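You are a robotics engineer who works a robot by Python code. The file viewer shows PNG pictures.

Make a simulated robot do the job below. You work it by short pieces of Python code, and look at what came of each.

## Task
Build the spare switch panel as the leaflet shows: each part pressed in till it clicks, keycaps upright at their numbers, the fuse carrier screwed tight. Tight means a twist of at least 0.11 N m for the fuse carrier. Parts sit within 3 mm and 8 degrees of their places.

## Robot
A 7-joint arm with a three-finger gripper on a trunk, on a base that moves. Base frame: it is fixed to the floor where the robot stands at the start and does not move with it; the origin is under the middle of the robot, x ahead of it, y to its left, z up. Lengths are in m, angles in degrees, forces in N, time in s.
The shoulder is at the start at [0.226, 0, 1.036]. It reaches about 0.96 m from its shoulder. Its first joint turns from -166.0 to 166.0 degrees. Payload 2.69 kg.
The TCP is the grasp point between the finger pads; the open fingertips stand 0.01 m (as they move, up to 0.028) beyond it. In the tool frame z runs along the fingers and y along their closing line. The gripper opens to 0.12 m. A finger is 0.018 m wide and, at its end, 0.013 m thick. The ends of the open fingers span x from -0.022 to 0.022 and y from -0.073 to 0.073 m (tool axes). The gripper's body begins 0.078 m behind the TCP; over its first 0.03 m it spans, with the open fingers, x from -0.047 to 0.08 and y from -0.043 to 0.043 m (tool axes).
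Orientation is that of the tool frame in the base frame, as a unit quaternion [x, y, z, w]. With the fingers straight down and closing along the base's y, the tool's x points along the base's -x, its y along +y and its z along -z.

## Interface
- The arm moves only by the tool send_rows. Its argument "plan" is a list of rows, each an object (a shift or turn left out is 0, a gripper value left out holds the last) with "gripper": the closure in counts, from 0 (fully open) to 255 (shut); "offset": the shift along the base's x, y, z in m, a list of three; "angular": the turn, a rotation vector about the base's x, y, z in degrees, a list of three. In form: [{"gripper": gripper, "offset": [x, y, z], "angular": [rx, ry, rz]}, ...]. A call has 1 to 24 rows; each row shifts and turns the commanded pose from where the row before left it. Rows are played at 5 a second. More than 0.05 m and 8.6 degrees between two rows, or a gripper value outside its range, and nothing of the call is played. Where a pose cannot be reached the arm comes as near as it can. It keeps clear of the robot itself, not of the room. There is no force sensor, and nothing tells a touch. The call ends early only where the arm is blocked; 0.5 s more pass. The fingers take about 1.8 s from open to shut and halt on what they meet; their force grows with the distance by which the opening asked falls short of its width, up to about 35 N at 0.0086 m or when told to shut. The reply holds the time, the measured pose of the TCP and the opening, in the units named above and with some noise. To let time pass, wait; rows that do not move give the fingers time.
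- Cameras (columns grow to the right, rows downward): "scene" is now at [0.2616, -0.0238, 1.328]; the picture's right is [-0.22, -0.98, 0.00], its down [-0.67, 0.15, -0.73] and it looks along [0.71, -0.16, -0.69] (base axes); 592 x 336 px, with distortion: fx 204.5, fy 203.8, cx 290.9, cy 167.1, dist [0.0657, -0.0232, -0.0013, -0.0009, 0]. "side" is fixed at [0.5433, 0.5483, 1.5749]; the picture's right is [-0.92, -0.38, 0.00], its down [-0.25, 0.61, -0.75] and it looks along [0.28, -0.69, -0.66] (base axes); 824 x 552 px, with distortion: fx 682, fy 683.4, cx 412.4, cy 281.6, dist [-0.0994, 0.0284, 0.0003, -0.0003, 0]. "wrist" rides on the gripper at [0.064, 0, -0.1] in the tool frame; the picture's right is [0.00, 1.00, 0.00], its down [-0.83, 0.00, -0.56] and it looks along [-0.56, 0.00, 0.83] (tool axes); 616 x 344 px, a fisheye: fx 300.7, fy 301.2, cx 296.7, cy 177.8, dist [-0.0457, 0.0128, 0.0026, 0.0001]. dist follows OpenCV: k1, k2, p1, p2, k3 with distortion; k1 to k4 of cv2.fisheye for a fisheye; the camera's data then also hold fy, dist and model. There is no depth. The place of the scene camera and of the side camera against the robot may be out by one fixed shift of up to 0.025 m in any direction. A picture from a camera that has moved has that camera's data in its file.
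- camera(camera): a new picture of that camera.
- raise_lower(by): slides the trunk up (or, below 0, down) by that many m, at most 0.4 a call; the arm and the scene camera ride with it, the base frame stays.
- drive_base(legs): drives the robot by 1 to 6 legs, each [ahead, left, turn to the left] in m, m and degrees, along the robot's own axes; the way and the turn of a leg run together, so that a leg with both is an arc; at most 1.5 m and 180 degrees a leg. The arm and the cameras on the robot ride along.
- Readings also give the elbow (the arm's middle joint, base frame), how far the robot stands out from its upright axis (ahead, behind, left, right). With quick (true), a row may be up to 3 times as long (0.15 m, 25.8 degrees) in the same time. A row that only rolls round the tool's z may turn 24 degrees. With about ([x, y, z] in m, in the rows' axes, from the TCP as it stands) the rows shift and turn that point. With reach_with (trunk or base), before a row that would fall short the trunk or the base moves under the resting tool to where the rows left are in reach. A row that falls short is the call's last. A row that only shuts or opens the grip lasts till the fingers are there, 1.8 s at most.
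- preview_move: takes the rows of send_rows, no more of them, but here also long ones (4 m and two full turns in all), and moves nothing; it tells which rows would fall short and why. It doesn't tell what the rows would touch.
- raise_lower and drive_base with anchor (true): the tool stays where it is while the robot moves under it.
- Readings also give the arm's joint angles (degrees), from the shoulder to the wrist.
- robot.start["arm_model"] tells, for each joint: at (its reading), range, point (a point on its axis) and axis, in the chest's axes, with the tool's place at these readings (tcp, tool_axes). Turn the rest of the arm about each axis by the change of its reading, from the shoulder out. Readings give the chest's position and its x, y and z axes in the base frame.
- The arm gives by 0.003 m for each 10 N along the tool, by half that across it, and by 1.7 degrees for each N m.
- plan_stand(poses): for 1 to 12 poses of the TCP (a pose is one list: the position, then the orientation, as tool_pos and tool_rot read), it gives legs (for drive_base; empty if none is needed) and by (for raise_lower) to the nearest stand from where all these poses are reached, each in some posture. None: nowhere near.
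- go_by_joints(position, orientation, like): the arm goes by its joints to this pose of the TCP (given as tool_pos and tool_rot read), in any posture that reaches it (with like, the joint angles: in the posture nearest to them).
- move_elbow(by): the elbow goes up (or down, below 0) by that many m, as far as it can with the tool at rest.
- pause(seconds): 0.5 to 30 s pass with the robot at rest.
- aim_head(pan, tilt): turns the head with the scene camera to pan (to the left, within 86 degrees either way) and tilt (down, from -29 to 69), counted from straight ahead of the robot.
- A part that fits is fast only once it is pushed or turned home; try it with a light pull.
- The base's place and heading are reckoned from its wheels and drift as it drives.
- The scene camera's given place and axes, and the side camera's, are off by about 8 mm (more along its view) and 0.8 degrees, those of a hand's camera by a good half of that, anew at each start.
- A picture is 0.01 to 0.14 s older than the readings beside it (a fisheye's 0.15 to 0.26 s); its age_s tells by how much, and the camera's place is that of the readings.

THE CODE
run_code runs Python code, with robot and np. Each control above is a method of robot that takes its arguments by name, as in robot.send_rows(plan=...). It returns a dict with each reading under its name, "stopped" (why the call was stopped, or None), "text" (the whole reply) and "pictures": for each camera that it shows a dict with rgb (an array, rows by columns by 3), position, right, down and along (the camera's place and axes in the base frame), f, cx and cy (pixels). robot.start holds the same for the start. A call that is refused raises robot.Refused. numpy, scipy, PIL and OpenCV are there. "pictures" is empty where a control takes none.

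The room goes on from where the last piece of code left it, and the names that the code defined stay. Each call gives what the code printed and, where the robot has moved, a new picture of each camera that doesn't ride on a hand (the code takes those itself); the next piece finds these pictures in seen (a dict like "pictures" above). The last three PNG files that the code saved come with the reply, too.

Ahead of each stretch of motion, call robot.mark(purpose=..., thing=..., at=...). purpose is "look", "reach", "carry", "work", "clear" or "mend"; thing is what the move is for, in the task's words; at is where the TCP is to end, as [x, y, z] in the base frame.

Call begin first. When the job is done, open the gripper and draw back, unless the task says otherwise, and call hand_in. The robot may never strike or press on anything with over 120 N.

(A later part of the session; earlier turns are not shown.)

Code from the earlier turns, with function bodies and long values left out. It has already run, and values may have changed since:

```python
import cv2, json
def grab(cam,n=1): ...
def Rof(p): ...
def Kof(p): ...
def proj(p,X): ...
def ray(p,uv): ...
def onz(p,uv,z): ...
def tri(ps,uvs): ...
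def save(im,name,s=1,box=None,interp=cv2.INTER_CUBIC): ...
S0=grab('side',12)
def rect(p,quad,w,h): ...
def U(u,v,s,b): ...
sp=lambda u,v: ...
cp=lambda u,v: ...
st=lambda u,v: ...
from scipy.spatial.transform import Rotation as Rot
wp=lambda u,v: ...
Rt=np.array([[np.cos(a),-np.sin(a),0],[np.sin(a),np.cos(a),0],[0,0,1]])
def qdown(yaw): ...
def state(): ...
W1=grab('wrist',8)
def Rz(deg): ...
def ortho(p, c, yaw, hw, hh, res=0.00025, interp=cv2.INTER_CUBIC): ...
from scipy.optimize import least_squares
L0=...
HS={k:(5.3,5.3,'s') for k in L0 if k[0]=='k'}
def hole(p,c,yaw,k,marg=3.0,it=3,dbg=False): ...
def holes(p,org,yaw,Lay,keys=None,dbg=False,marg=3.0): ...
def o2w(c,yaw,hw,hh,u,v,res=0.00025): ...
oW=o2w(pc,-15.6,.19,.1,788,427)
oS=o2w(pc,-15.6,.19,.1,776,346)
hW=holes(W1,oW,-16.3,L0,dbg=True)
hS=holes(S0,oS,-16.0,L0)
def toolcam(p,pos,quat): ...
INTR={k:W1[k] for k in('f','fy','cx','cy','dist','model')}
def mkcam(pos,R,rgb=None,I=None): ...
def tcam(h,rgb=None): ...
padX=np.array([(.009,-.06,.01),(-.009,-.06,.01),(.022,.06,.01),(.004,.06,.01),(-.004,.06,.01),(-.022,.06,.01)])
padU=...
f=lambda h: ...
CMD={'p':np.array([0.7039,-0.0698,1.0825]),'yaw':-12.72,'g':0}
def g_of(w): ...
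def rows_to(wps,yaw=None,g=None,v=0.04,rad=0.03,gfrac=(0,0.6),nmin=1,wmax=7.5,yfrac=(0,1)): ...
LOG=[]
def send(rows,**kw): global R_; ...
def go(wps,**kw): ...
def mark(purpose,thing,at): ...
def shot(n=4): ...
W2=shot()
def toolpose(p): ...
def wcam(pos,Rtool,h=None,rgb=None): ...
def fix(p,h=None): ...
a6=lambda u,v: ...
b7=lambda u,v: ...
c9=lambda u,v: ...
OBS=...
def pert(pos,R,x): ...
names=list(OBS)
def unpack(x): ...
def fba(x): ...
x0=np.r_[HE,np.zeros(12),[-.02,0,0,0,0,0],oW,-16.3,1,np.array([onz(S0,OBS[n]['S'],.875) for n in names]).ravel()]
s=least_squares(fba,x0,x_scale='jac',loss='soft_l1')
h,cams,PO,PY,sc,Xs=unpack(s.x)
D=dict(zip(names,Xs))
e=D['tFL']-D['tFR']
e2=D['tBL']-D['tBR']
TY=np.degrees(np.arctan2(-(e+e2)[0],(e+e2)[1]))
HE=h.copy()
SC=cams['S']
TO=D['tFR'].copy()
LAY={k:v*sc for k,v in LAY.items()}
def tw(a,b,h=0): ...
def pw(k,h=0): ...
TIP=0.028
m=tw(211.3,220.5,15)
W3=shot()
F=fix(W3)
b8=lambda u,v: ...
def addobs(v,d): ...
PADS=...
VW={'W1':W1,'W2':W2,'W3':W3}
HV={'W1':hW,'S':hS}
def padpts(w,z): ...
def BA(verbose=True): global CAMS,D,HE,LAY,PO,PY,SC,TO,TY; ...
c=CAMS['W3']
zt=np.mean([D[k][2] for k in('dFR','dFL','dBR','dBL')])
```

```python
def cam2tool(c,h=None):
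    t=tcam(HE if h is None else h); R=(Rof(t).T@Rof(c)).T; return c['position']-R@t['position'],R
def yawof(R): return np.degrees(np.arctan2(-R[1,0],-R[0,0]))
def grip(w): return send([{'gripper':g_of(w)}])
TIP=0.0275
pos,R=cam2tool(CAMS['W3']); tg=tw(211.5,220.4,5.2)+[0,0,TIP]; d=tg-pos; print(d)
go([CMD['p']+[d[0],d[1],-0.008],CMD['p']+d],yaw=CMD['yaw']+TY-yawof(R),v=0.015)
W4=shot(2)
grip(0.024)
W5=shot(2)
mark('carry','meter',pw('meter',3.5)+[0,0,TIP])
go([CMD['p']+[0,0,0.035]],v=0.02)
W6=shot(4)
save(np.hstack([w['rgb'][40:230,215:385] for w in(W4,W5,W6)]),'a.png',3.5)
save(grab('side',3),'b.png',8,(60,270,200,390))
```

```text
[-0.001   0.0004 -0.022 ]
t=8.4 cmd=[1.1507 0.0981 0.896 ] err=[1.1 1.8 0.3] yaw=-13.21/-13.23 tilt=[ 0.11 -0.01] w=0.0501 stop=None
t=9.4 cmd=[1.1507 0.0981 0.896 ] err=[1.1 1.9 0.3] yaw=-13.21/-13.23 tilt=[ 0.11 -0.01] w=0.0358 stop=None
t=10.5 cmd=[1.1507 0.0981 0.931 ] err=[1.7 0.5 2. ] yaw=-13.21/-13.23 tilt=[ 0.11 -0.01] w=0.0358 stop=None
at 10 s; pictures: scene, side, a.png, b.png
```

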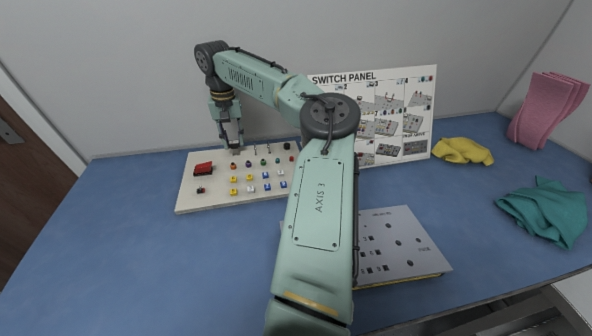

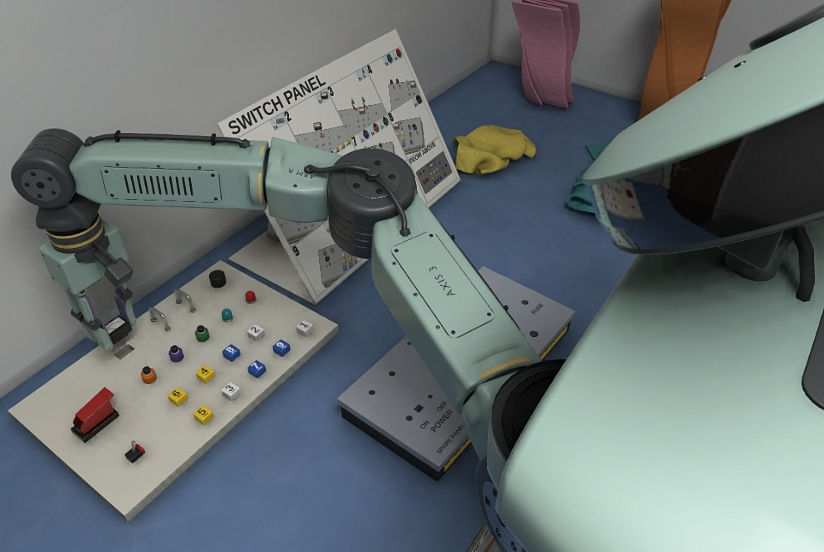

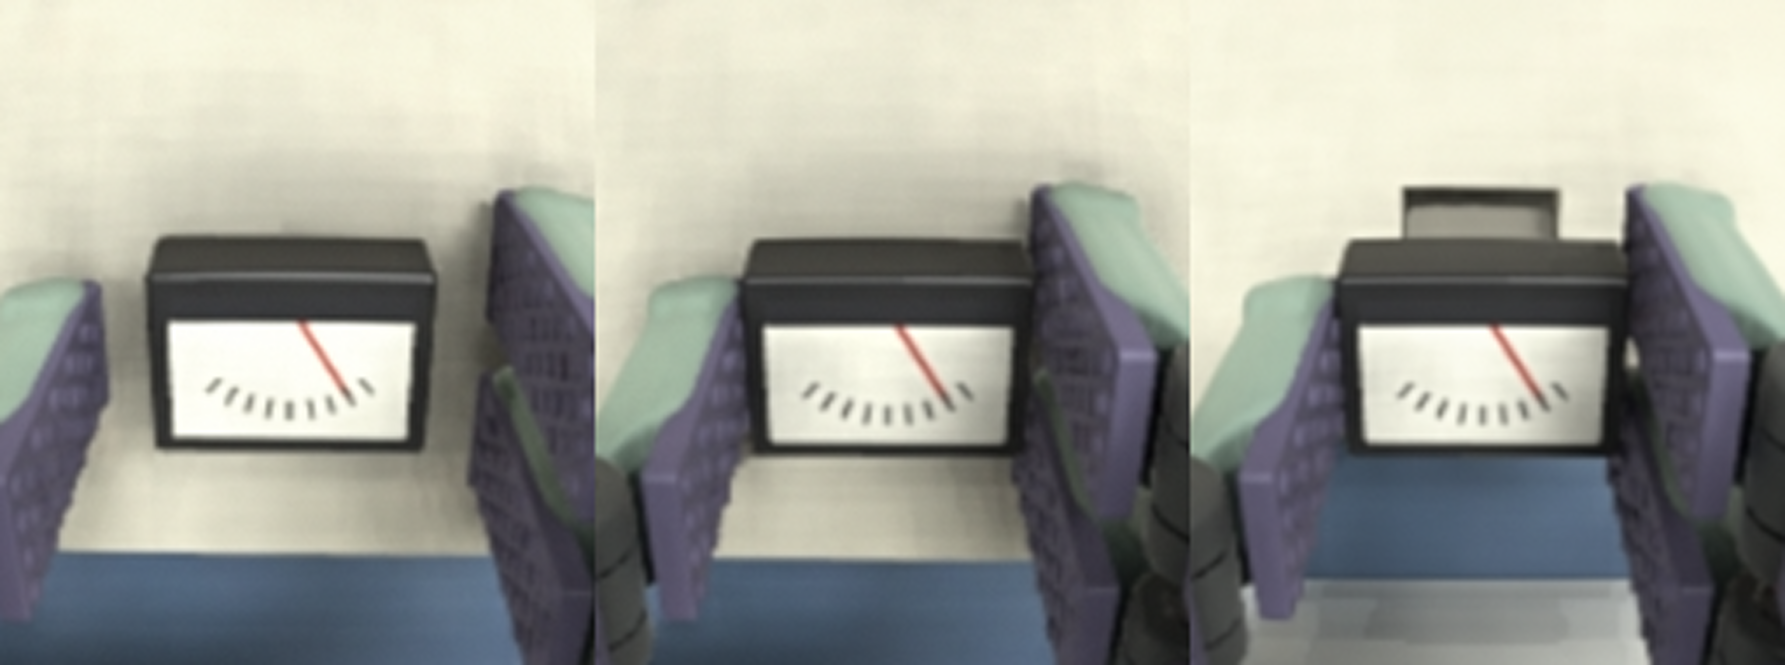

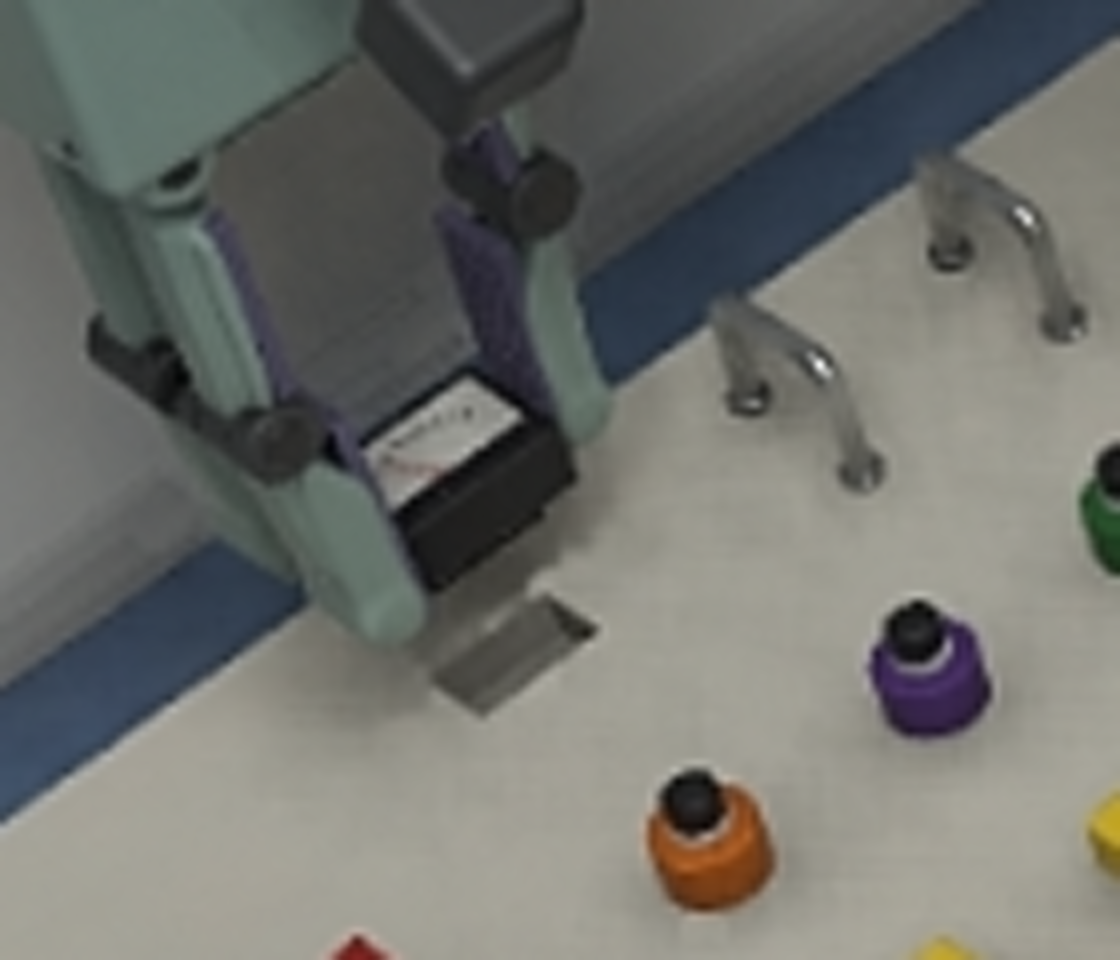

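```python
FL=np.diag([-1.,1,-1])
def hcam(p):
    t=tcam(HE); return mkcam(FL@t['position'],Rof(t)@FL,p['rgb'])
def pnp(p,keys=None,excl=(),pr=True):
    c=fix(p); tp=toolpose(p); ks=[k for k in (keys or LAY) if k not in excl]
    for it in range(2):
        hs=holes(c,PO,PY,LAY,ks,marg=3.5 if it==0 else 3.0)
        for rep in range(4):
            X=np.array([pw(k) for k in hs]); uv=np.array(list(hs.values()))
            f=lambda x:np.r_[((proj(wcam(*pert(*tp,x)),X)-uv)/.25).ravel(),x[:3]/.002,x[3:]/np.radians(.2)]
            s=least_squares(f,np.zeros(6),x_scale=1e-3,loss='soft_l1'); e=np.linalg.norm(s.fun[:-6].reshape(-1,2),axis=1)*.25
            if e.max()<1.0 or len(hs)<4: break
            hs.pop(list(hs)[int(np.argmax(e))])
        pos,R=pert(*tp,s.x); c=wcam(pos,R,None,p['rgb'])
    c['tp']=pos;c['tR']=R;c['hs']=hs
    if pr: print('pnp',len(hs),'rms px %.2f'%np.sqrt(np.mean(e**2)),'vs cmd',np.round((pos-p['cmd']['p'])*1e3,2),'vs read',np.round((pos-p['read'])*1e3,2),'vs cam',np.round((pos-tp[0])*1e3,2),'yaw %.2f'%yawof(R),'tilt',np.round(np.degrees(R[:2,2]),2))
    return c
hv=pw('meter')+[0,0,0.050]
go([CMD['p']+[-.01,0,0.04],hv+[0.02,0.005,0.035],hv],yaw=PY)
W7=shot(4); c7=pnp(W7); print(list(c7['hs']))
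save(W7,'a.png',3)
o,X=ortho(hcam(W7),[0,0,-0.019],0,.03,.025,.00005); save(o,'b.png')
```

```text
t=14.3 cmd=[ 0.7507 -0.0772  0.9389] err=[ 1.1 -0.3  0.6] yaw=-16.32/-16.19 tilt=[ 0.1  -0.13] w=0.0358 stop=None
pnp 13 rms px 0.17 vs cmd [ 0.74 -0.61  2.27] vs read [-0.34 -0.33  1.71] vs cam [-1.18 -1.05  2.1 ] yaw -16.18 tilt [0.15 0.03]
['k1', 'k2', 'k3', 'rLf', 'rRf', 'red', 'teal', 'gL', 'tog', 'gR', 'green', 'orange', 'fuse']
at 14 s; pictures: scene, side, a.png, b.png
```

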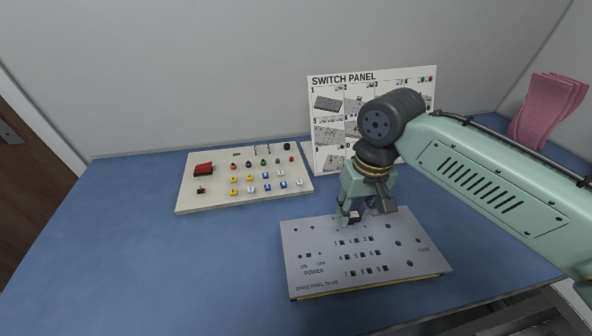

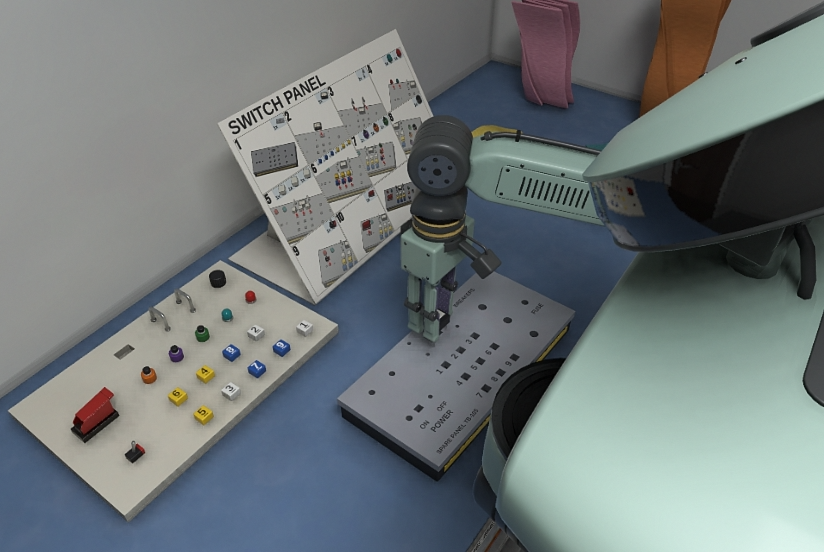

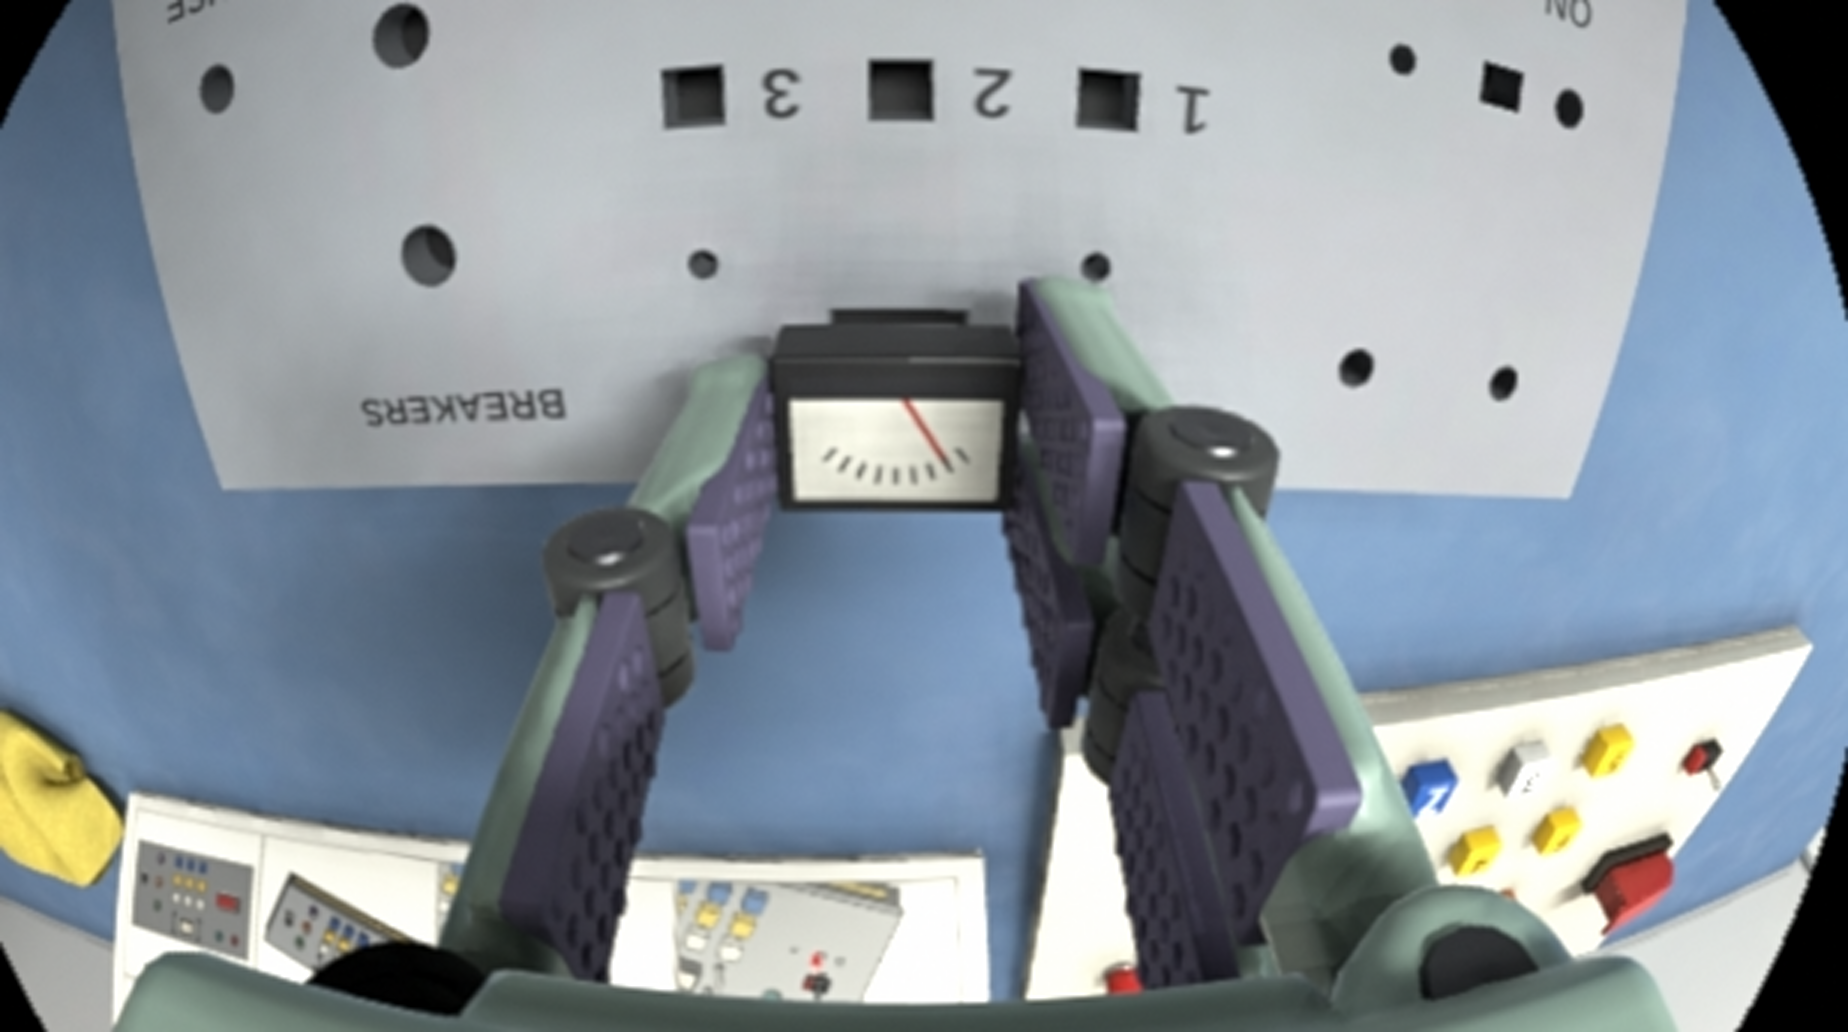

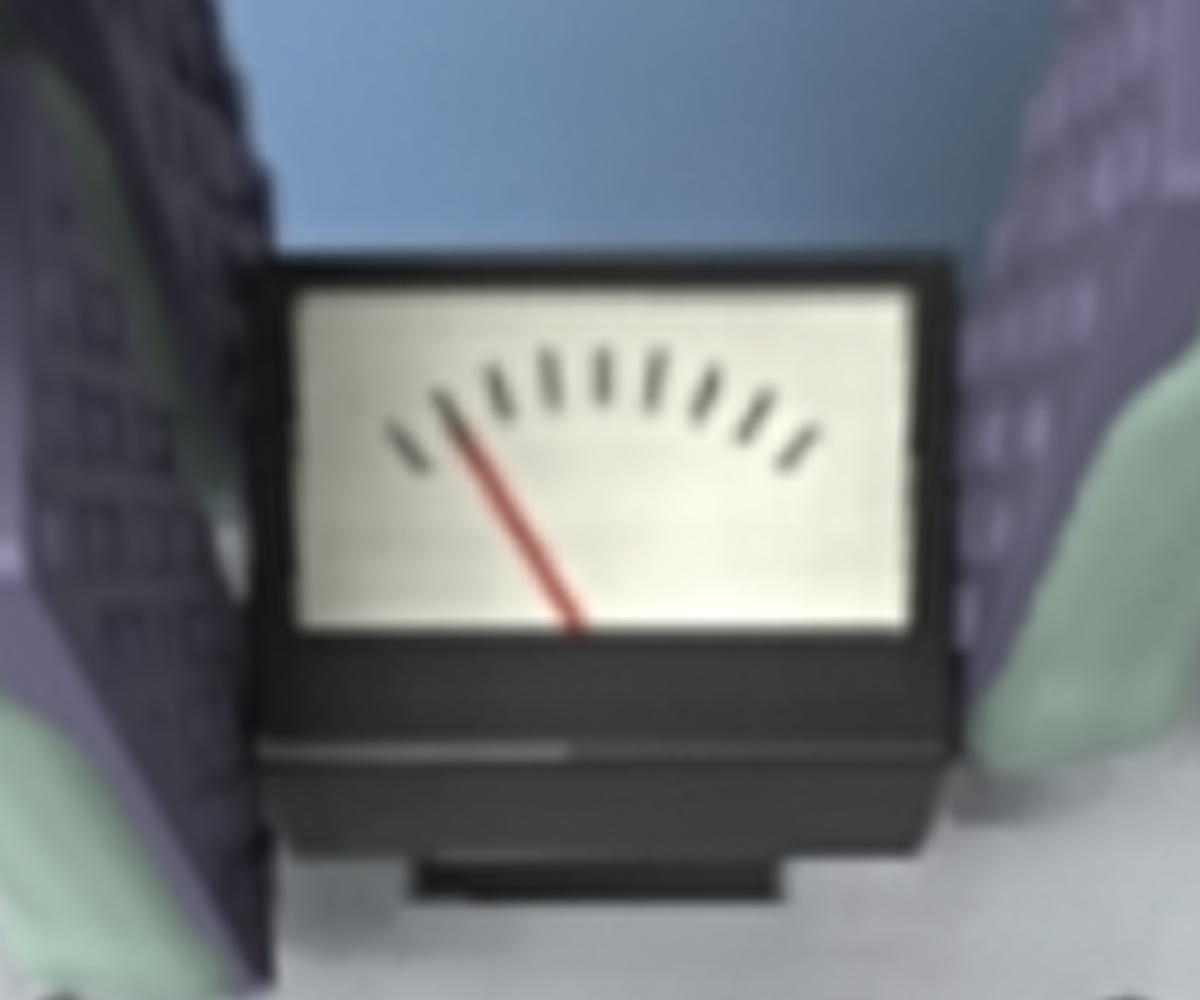

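```python
VW['W7']=W7; HV['W7']=c7['hs']
addobs('W7',{'tFL':wp(1812,646),'K5':wp(1610,757),'K7':wp(1436,795),'K3':wp(1530,779),'K4':wp(1478,857),'K6':wp(1560,838),'lBL':wp(983,857)})
BA(False)
for k in LAY:
    print(k,np.round(LAY[k],2),[np.round(((onz(CAMS[v],HV[v][k],PO[2])-PO)@Rz(PY)*1e3)[:2]-LAY[k],2) if k in HV[v] else None for v in HV])
c7=pnp(W7)
def panelview(c,k,hw=.03,hh=.02,res=.00005,h=0):
    o,X=ortho(c,pw(k,h),PY,hw,hh,res); 
    for kk in LAY:
        a,b=(LAY[kk]-(LAY[k] if isinstance(k,str) else k))/1e3; u=(hw-b)/res-.5; v=(hh-a)/res-.5; ha,hb,sh=HS[kk]; ha/=res*1e3; hb/=res*1e3
        if sh=='s': cv2.rectangle(o,(int(u-hb),int(v-ha)),(int(u+hb),int(v+ha)),(255,0,0),1)
        else: cv2.circle(o,(int(u),int(v)),int(ha),(255,0,0),1)
    return o
save(panelview(c7,np.array([25.,0]),.045,.035,.00006),'a.png')
```

```text
rms 0.6165126752034771 HE [-2.5265 -0.4236  2.9836] [ 0.263  -0.1205 -0.1325] tips [0.01   0.0272] panel [ 0.7067 -0.0638  0.8887] -16.192205322854665 0.9995972785749375 tray [ 0.8952 -0.066   0.8638] -13.400676461908953
W1 adj [ 0.72  0.15 -0.2 ] [ 0.03  0.02 -0.04] vs cmd None tilt [-0.07  0.02]
W2 adj [0.01 0.89 0.02] [-0.02 -0.02  0.13] vs cmd (array([-0.5 ,  2.61, -0.08]), np.float64(0.39)) tilt [-0.14 -0.31]
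W3 adj [ 0.   -0.22 -0.55] [-0.08  0.03  0.02] vs cmd (array([0.92, 1.27, 0.42]), np.float64(-0.08)) tilt [-0.08  0.02]
W7 adj [-0.76 -0.65  1.89] [ 0.03 -0.07 -0.12] vs cmd (array([ 1.15, -0.21,  2.07]), np.float64(0.05)) tilt [ 0.25 -0.04]
k1 [ 0.03 34.09] [array([0.01, 0.02]), array([0.  , 0.08]), array([0.05, 0.02])]
k2 [0. 0.] [array([ 0.06, -0.03]), array([-0.06,  0.13]), array([ 0.08, -0.02])]
k3 [ -0.02 -34.  ] [array([0.01, 0.02]), array([-0.03,  0.04]), array([ 0.05, -0.03])]
k4 [-32.14  34.15] [array([ 0.09, -0.05]), array([0.02, 0.14]), None]
k5 [-32.11   0.06] [array([-0.01, -0.06]), array([0.08, 0.15]), None]
k6 [-32.14 -34.02] [array([ 0.12, -0.01]), array([-0.09,  0.06]), None]
k7 [-64.3   34.21] [None, array([0.07, 0.11]), None]
k8 [-64.27   0.24] [None, array([0.03, 0.01]), None]
k9 [-64.36 -33.73] [None, array([-0.02, -0.09]), None]
meter [46.33 -0.1 ] [array([-0.05,  0.02]), array([-0.05,  0.09]), None]
rLb [62.57 34.05] [array([-0.06,  0.14]), array([-0.1 , -0.02]), None]
rLf [30.25 34.03] [array([-0.04,  0.11]), array([-0.03, -0.  ]), array([0.01, 0.06])]
rRb [ 62.47 -34.2 ] [array([-0.06,  0.06]), array([-0.06,  0.  ]), None]
rRf [ 30.13 -34.04] [array([-0.01, -0.04]), array([-0.06,  0.1 ]), array([-0.  , -0.07])]
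red [ 46.44 130.56] [array([-0.09,  0.09]), array([-0.06, -0.18]), array([-0.1 ,  0.22])]
teal [46.42 90.27] [array([-0.1 ,  0.18]), array([-0.03, -0.14]), array([-0.14,  0.21])]
gL [-16.04 132.56] [array([ 0.15, -0.04]), array([-0.01, -0.08]), array([ 0.1 , -0.08])]
tog [-16.   113.39] [array([ 0.06, -0.03]), array([ 0.06, -0.03]), array([ 0.05, -0.01])]
gR [-15.93  89.36] [array([ 0.08, -0.07]), array([0.02, 0.09]), array([-0.  , -0.08])]
green [ 24.16 -88.14] [array([-0.05, -0.05]), array([-0.02, -0.05]), array([-0.11, -0.08])]
orange [-19.01 -88.07] [array([-0.05, -0.08]), array([ 0.01, -0.02]), array([0.  , 0.06])]
purple [-62.34 -87.6 ] [None, array([-0.09, -0.27]), None]
fuse [ -19.03 -135.02] [array([-0.05, -0.17]), array([-0.03, -0.14]), array([0.01, 0.06])]
pnp 13 rms px 0.17 vs cmd [ 1.27 -0.23  1.96] vs read [0.19 0.05 1.4 ] vs cam [-0.64 -0.68  1.79] yaw -16.14 tilt [ 0.13 -0.01]
at 14 s; pictures: a.png
```

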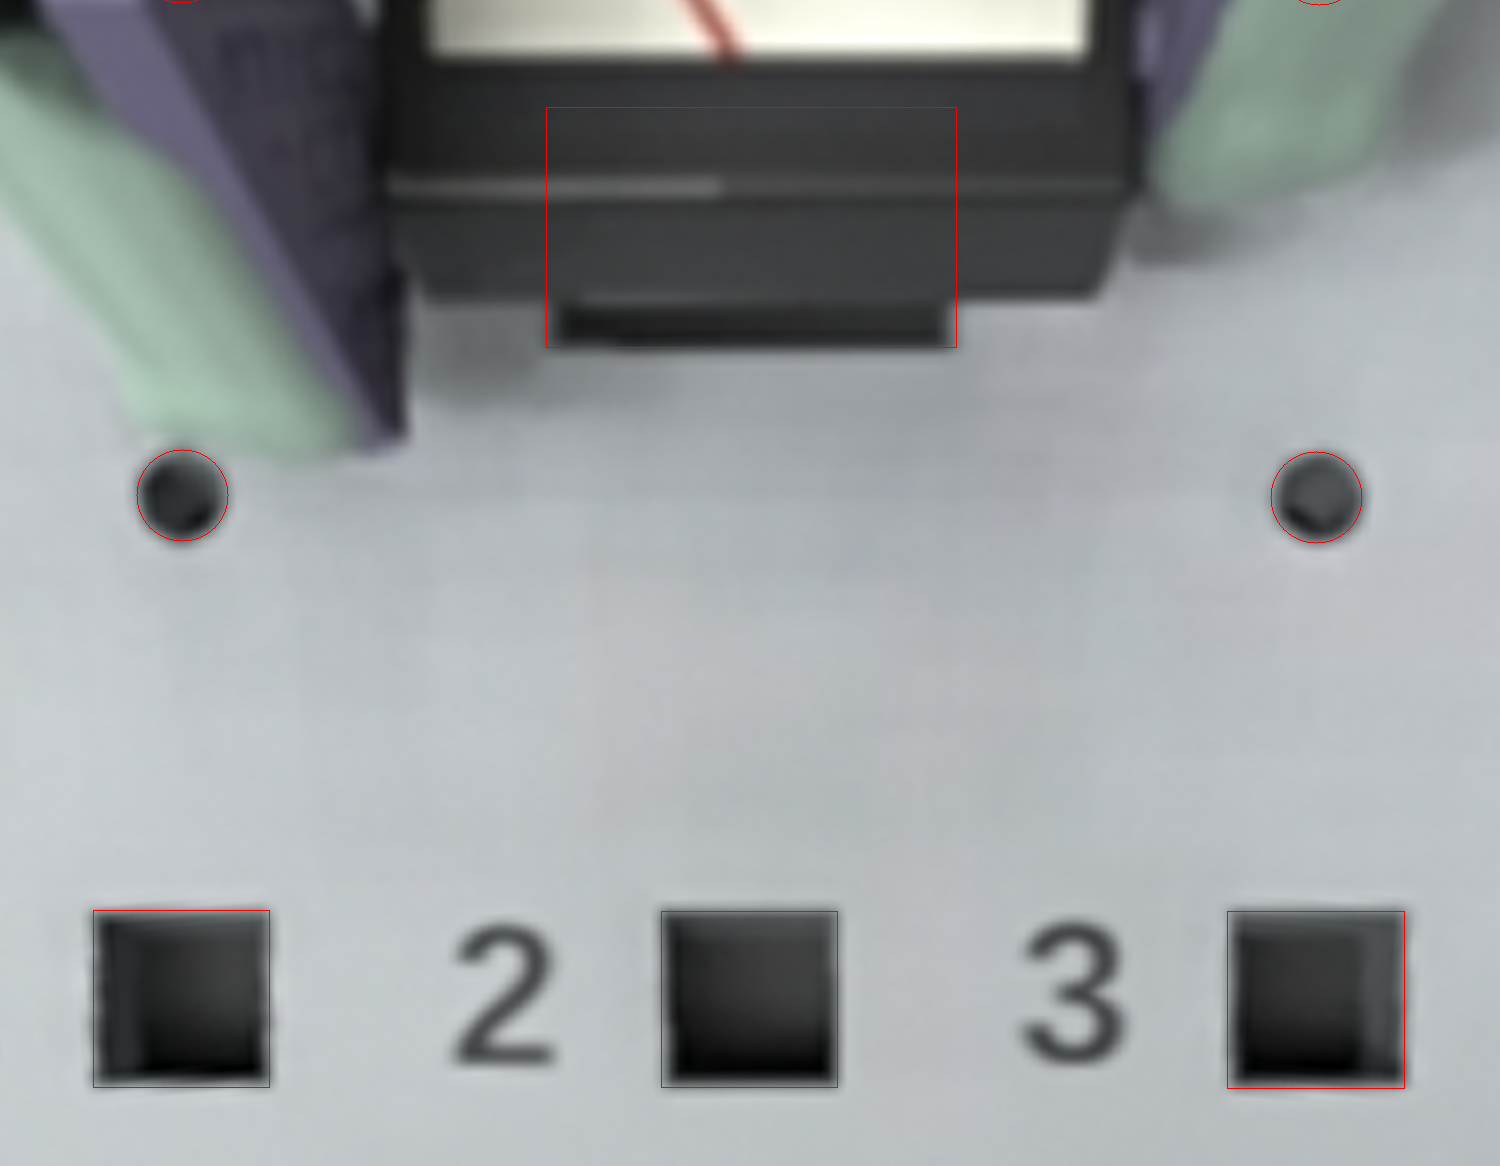

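```python
def resid(c,k,off,dyaw=0):
    # vector from the held part's reference point (hand frame: fwd,left,up in mm) to the hole, world mm
    pt=c['tp']+c['tR']@FL@(np.array(off)/1e3); return pw(k)-pt, PY+dyaw-yawof(c['tR'])
offM=[-0.22,-0.22,-31.0]
d,dy=resid(c7,'meter',offM); print(d*1e3,dy)
go([CMD['p']+[d[0],d[1],-0.003],CMD['p']+d+[0,0,0.010]],v=0.01)
W8=shot(3); c8=pnp(W8); d,dy=resid(c8,'meter',offM); print(d@Rz(PY)*1e3,dy)
save(grab('side',3),'b.png',10,(380,280,490,380))
```

```text
[ -0.5775   0.7609 -21.2512] -0.05290614590423104
t=15.0 cmd=[ 0.7501 -0.0765  0.9277] err=[0.9 0.6 1.6] yaw=-16.21/-16.19 tilt=[ 0.32 -0.16] w=0.0358 stop=None
pnp 12 rms px 0.16 vs cmd [-0.2  -0.16  3.36] vs read [-1.06 -0.72  1.75] vs cam [-1.48 -3.24  1.46] yaw -16.14 tilt [ 0.11 -0.04]
[  1.4362   0.3583 -11.3993] -0.05564183441840598
at 15 s; pictures: scene, side, b.png
```

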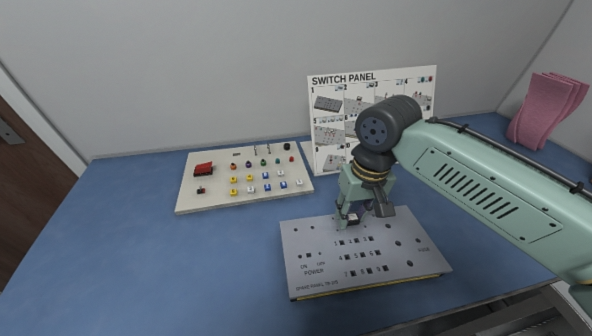

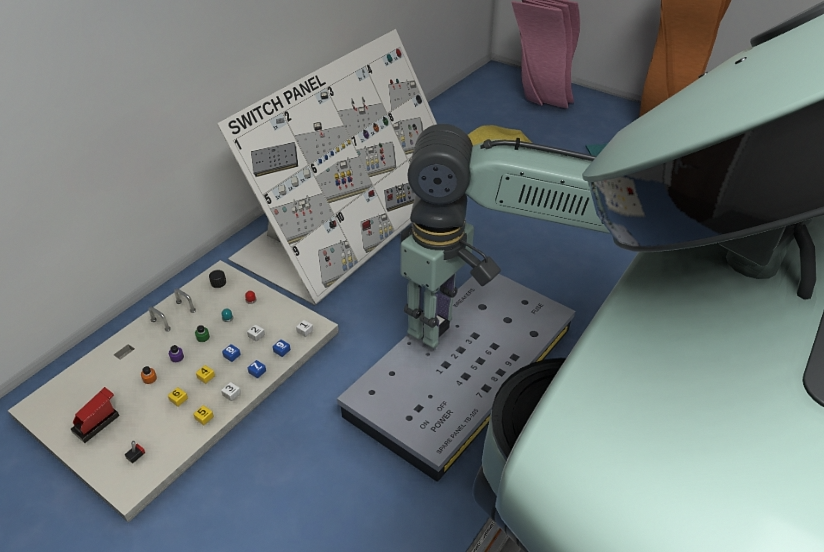

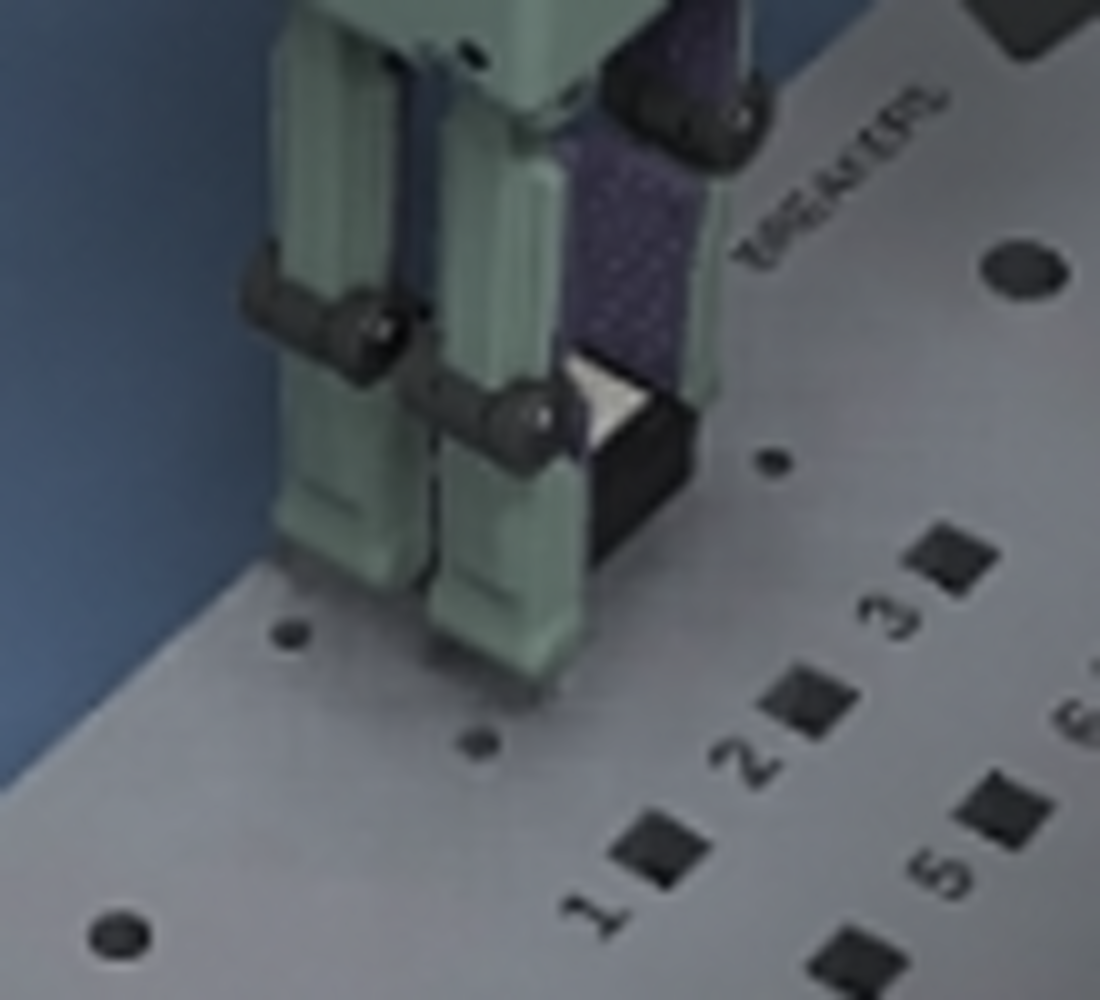

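```python
for i in range(2):
    w=shot(1); c=pnp(w); print(w['age_s'])
R_=robot.pause(seconds=0.6); print(R_['text'])
for i in range(2):
    w=shot(1); c=pnp(w); print(w['age_s'])
for cmd,r in LOG[-2:]: print(r['text'])
```

```text
pnp 12 rms px 0.16 vs cmd [-0.2  -0.16  3.36] vs read [-1.06 -0.71  1.75] vs cam [-1.49 -3.24  1.46] yaw -16.14 tilt [ 0.11 -0.04]
0.184
pnp 12 rms px 0.16 vs cmd [-0.2  -0.16  3.36] vs read [-1.06 -0.72  1.75] vs cam [-1.48 -3.24  1.45] yaw -16.14 tilt [ 0.11 -0.04]
0.184
t: 15.6
tool_pos: [0.7511, -0.0759, 0.9293]
tool_rot: [0.141, 0.99, -0.001, 0.003]
width: 0.0358
joint angles: [105.9, 99.7, -72.0, 129.6, 108.8, -97.1, 30.0]
elbow: [0.3978, -0.1289, 1.1094]
trunk travel left (down, up): [-0.613, 0.0]
robot x, y, heading: [0.3175, 0.2492, -12.6]
stands out: [0.544, 0.306, 0.306, 0.421]
chest position: [0.439, 0.2211, 1.0367]
chest axes: [[0.9752, -0.2212, -0.0001], [0.2212, 0.9752, 0.0], [0.0001, 0.0, 1.0]]
head pan, tilt: [-12.7, 43.4]
pnp 12 rms px 0.16 vs cmd [0.18 0.18 1.56] vs read [-0.78 -0.37 -0.06] vs cam [-1.12 -2.88 -0.36] yaw -16.15 tilt [ 0.23 -0.08]
0.183
pnp 12 rms px 0.16 vs cmd [0.18 0.18 1.56] vs read [-0.78 -0.37 -0.05] vs cam [-1.12 -2.88 -0.36] yaw -16.15 tilt [ 0.23 -0.08]
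0.183
t: 14.3
tool_pos: [0.7518, -0.0775, 0.9395]
tool_rot: [0.142, 0.99, -0.001, 0.001]
width: 0.0358
joint angles: [105.7, 100.5, -70.9, 128.6, 110.1, -97.8, 29.5]
elbow: [0.3977, -0.1255, 1.1154]
joints allow a turn about the tool's z of: [70.0, -200.0]
trunk travel left (down, up): [-0.613, 0.0]
robot x, y, heading: [0.3175, 0.2492, -12.6]
stands out: [0.545, 0.306, 0.306, 0.42]
chest position: [0.4389, 0.221, 1.0367]
chest axes: [[0.9752, -0.2212, 0.0], [0.2212, 0.9752, 0.0], [0.0, 0.0, 1.0]]
head pan, tilt: [-12.7, 43.4]
t: 15.0
tool_pos: [0.751, -0.0759, 0.9293]
tool_rot: [0.141, 0.99, -0.001, 0.003]
width: 0.0358
joint angles: [105.9, 99.6, -72.0, 129.6, 108.8, -97.1, 30.0]
elbow: [0.3978, -0.1289, 1.1094]
joints allow a turn about the tool's z of: [70.0, -200.0]
trunk travel left (down, up): [-0.613, 0.0]
robot x, y, heading: [0.3175, 0.2492, -12.6]
stands out: [0.544, 0.306, 0.306, 0.421]
chest position: [0.439, 0.221, 1.0368]
chest axes: [[0.9752, -0.2212, 0.0], [0.2212, 0.9752, 0.0], [0.0, 0.0, 1.0]]
head pan, tilt: [-12.7, 43.4]
at 16 s; pictures: scene, side
```

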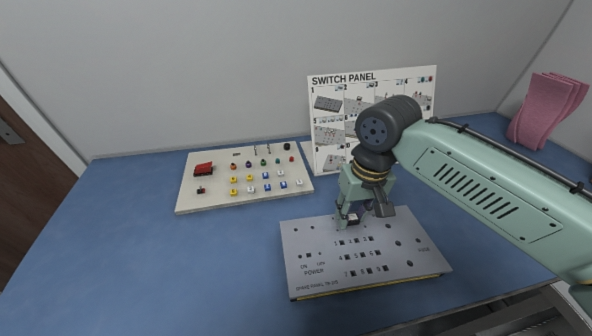

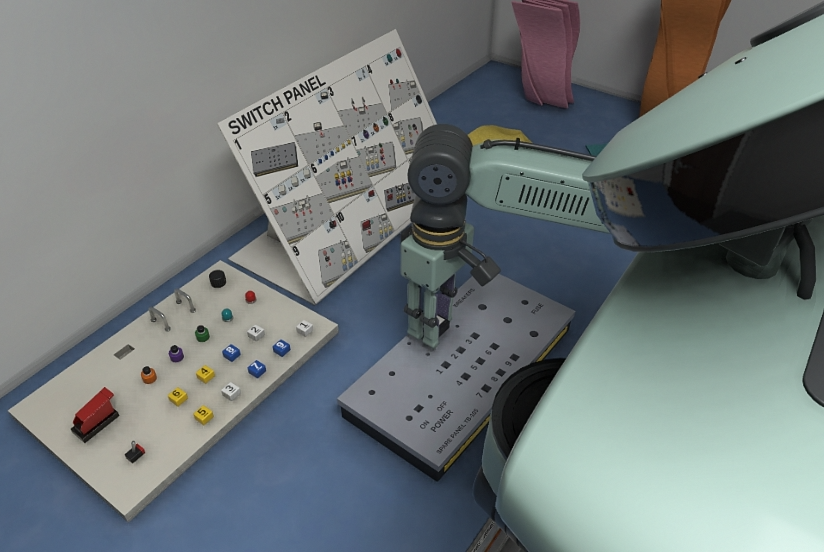

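```python
W8=w; c8=c
Z=lambda n=2:[{'offset':[0,0,0]} for _ in range(n)]
def gos(wps,**kw):
    rows=rows_to(wps,**kw)
    if len(rows)>22: send(rows[:-2]); rows=rows[-2:]
    return send(rows+Z())
def row(d,yaw=0,g=None):
    r={'offset':[round(float(x),6) for x in d],'angular':[0,0,round(float(yaw),4)]}
    if g is not None: r['gripper']=int(g)
    return r
d,dy=resid(c8,'meter',offM); print(d@Rz(PY)*1e3,dy)
send([row([d[0],d[1],-0.0003]),row([0,0,-0.002]),row([0,0,-0.002]),row([0,0,-0.0015])]+Z())
W9=shot(2); c9_=pnp(W9); d,dy=resid(c9_,'meter',offM); print(d@Rz(PY)*1e3,dy)
def inhand(w,z,hw=.03,hh=.025,res=.0001): return ortho(hcam(w),[0,0,z/1e3],0,hw,hh,res)[0]
save(np.hstack([inhand(W8,-19),inhand(W9,-19)]),'a.png',1.5)
```

```text
[ 1.0977 -0.0764 -9.5942] -0.04103666012489171
t=16.9 cmd=[ 0.7512 -0.0768  0.9219] err=[ 0.7 -0.3  1.8] yaw=-16.21/-16.19 tilt=[ 0.32 -0.16] w=0.0358 stop=None
pnp 12 rms px 0.16 vs cmd [-0.25 -0.09  0.56] vs read [-0.98  0.18 -1.25] vs cam [-1.11 -0.85 -0.63] yaw -16.17 tilt [ 0.25 -0.08]
[ 0.3279  0.3789 -2.7994] -0.0269732297137395
at 17 s; pictures: scene, side, a.png
```

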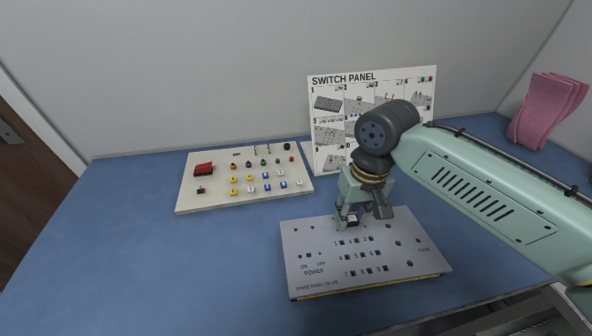

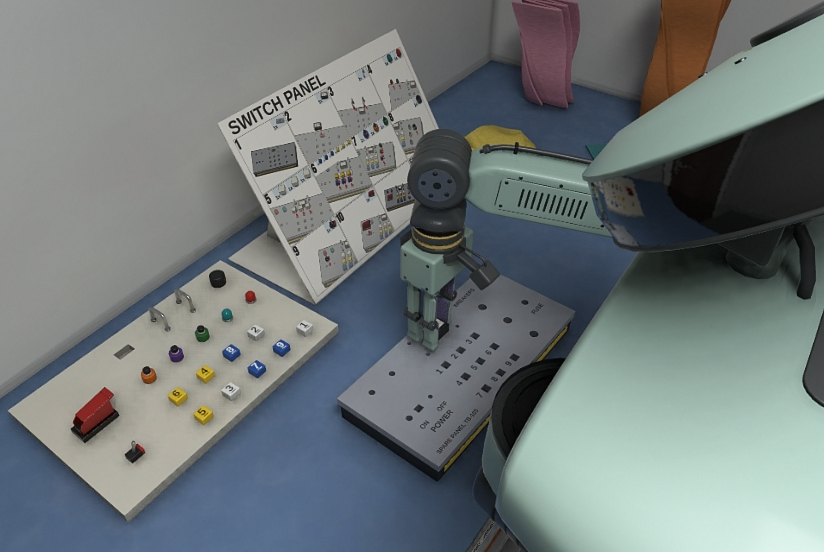

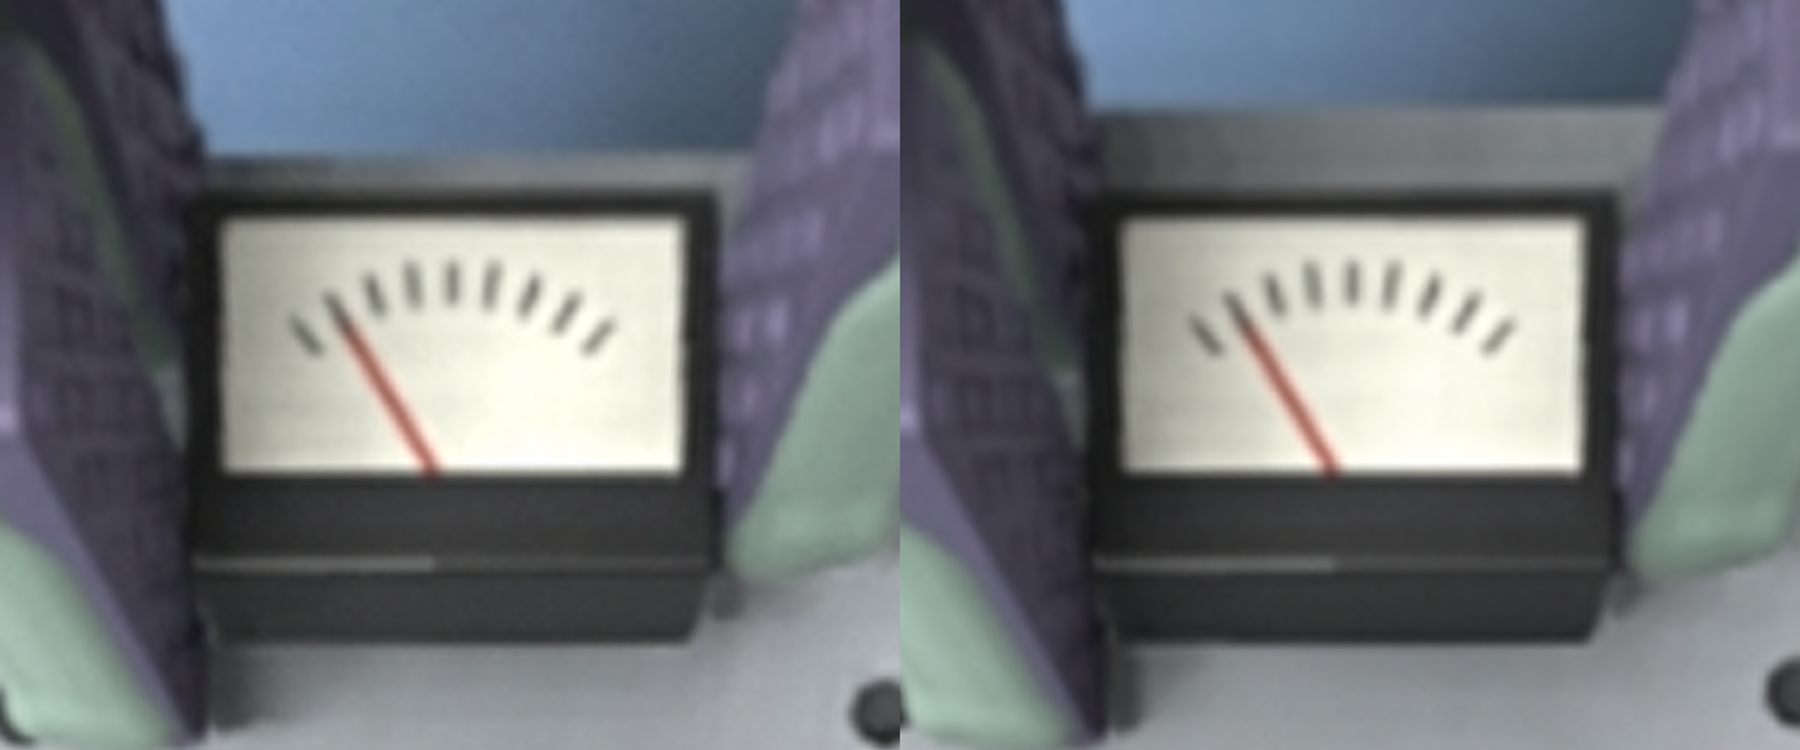

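```python
mark('work','meter',pw('meter',31))
for dz in(-0.0055,-0.0035):
    send([row([0,0,dz/2]),row([0,0,dz/2])]+Z())
    w=shot(2); c=pnp(w); d,dy=resid(c,'meter',offM); print(d@Rz(PY)*1e3,dy)
W10=w
save(np.hstack([inhand(W9,-19),inhand(W10,-19)]),'a.png',1.5)
```

```text
t=17.8 cmd=[ 0.7512 -0.0768  0.9164] err=[0.7 0.2 5.9] yaw=-16.21/-16.19 tilt=[ 0.32 -0.16] w=0.0358 stop=None
pnp 12 rms px 0.17 vs cmd [0.19 0.11 4.98] vs read [-0.53 -0.12 -0.93] vs cam [-0.27 -0.66 -0.57] yaw -16.17 tilt [ 0.18 -0.07]
[-0.0049  0.0701 -1.7149] -0.017237446641413356
t=18.7 cmd=[ 0.7512 -0.0768  0.9129] err=[0.7 0.2 9.4] yaw=-16.21/-16.19 tilt=[ 0.32 -0.16] w=0.0358 stop=None
pnp 12 rms px 0.18 vs cmd [0.19 0.13 8.46] vs read [-0.53 -0.1  -0.95] vs cam [-0.21 -0.65 -0.51] yaw -16.16 tilt [ 0.18 -0.11]
[-0.0063  0.0709 -1.6978] -0.03358757770880061
at 19 s; pictures: scene, side, a.png
```

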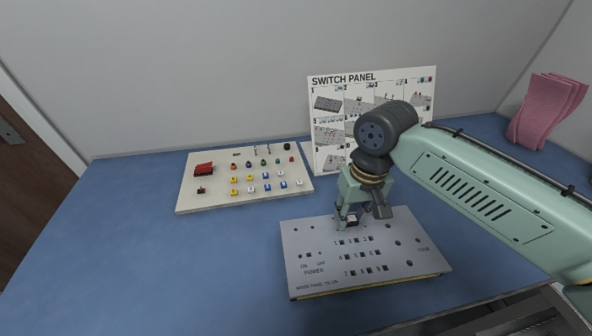

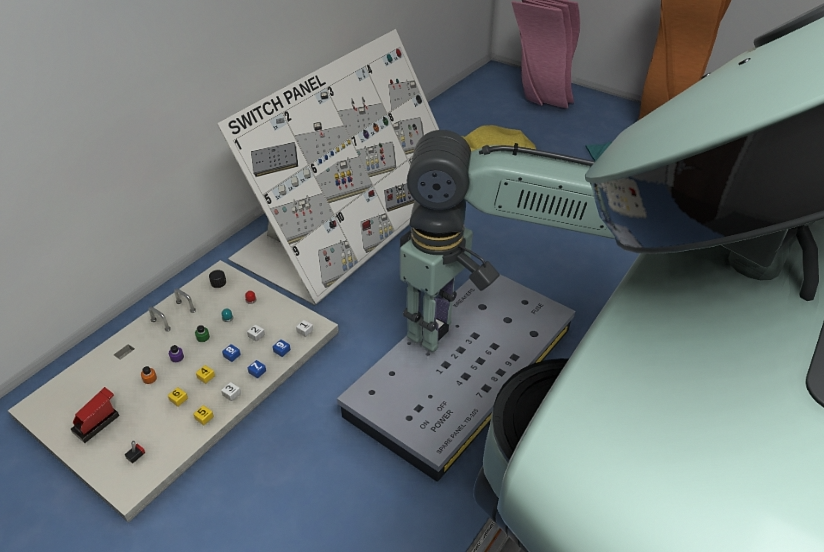

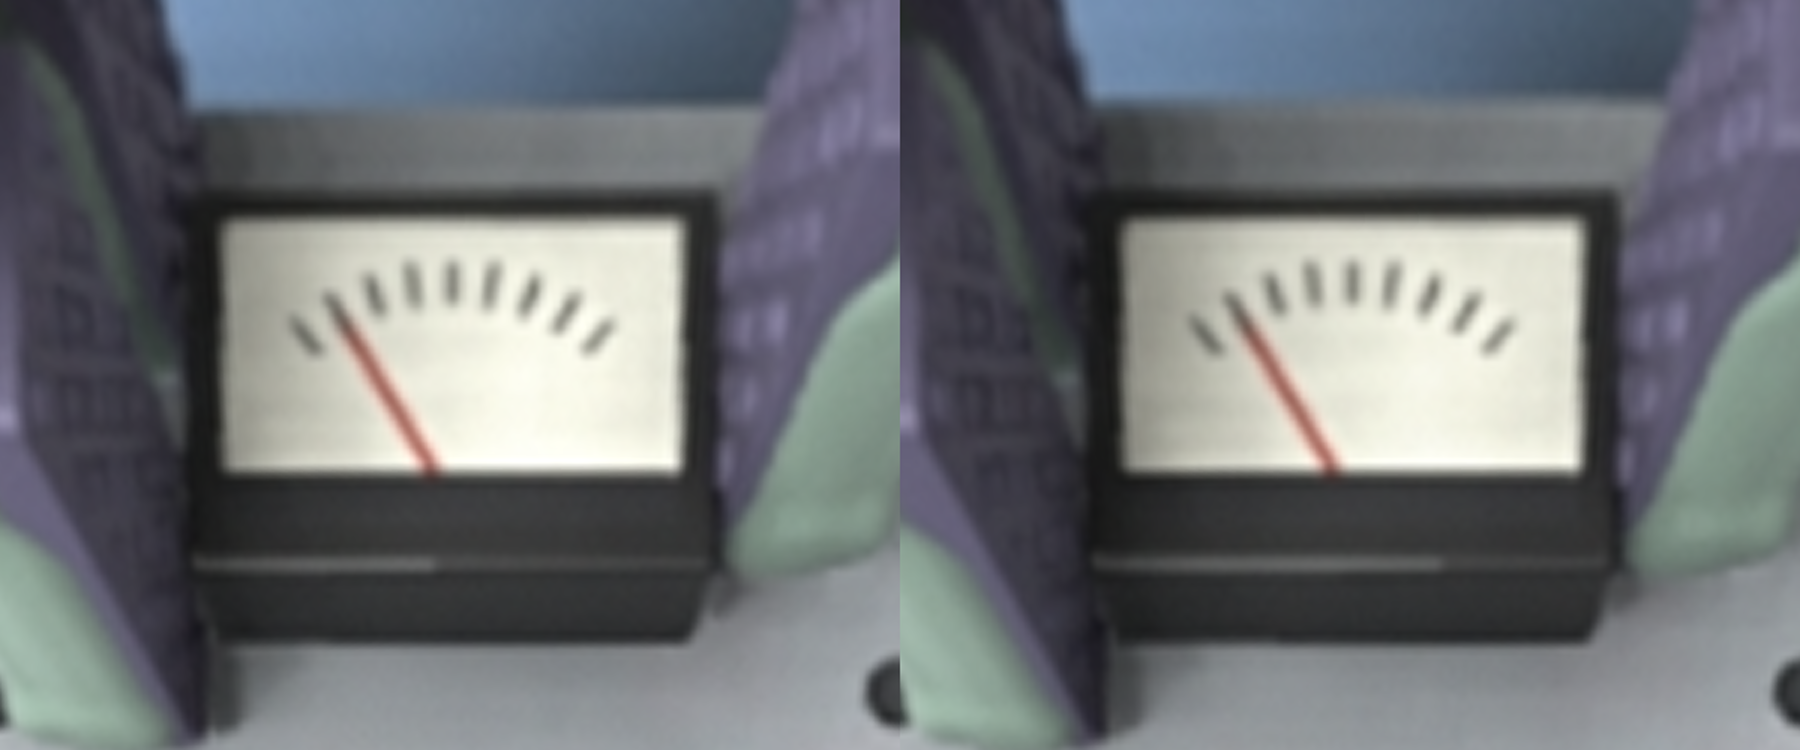

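```python
z0=c['tp'][2]
send([row([0,0,0.005]),row([0,0,0.0030]),row([0,0,0.0014])]+Z())
w=shot(2); c=pnp(w); d,dy=resid(c,'meter',offM); print(d@Rz(PY)*1e3,'rose',(c['tp'][2]-z0)*1e3)
save(np.hstack([inhand(W10,-19),inhand(w,-19)]),'a.png',1.5)
```

```text
t=19.8 cmd=[ 0.7512 -0.0768  0.9223] err=[0.7 0.1 0. ] yaw=-16.10/-16.19 tilt=[ 0.32 -0.16] w=0.0358 stop=None
pnp 12 rms px 0.16 vs cmd [ 0.21  0.1  -0.94] vs read [-0.51 -0.03 -0.95] vs cam [-0.24 -0.72 -0.55] yaw -16.09 tilt [ 0.16 -0.06]
[-0.0135  0.0702 -1.6964] rose -0.0012227438367373722
at 20 s; pictures: scene, side, a.png
```

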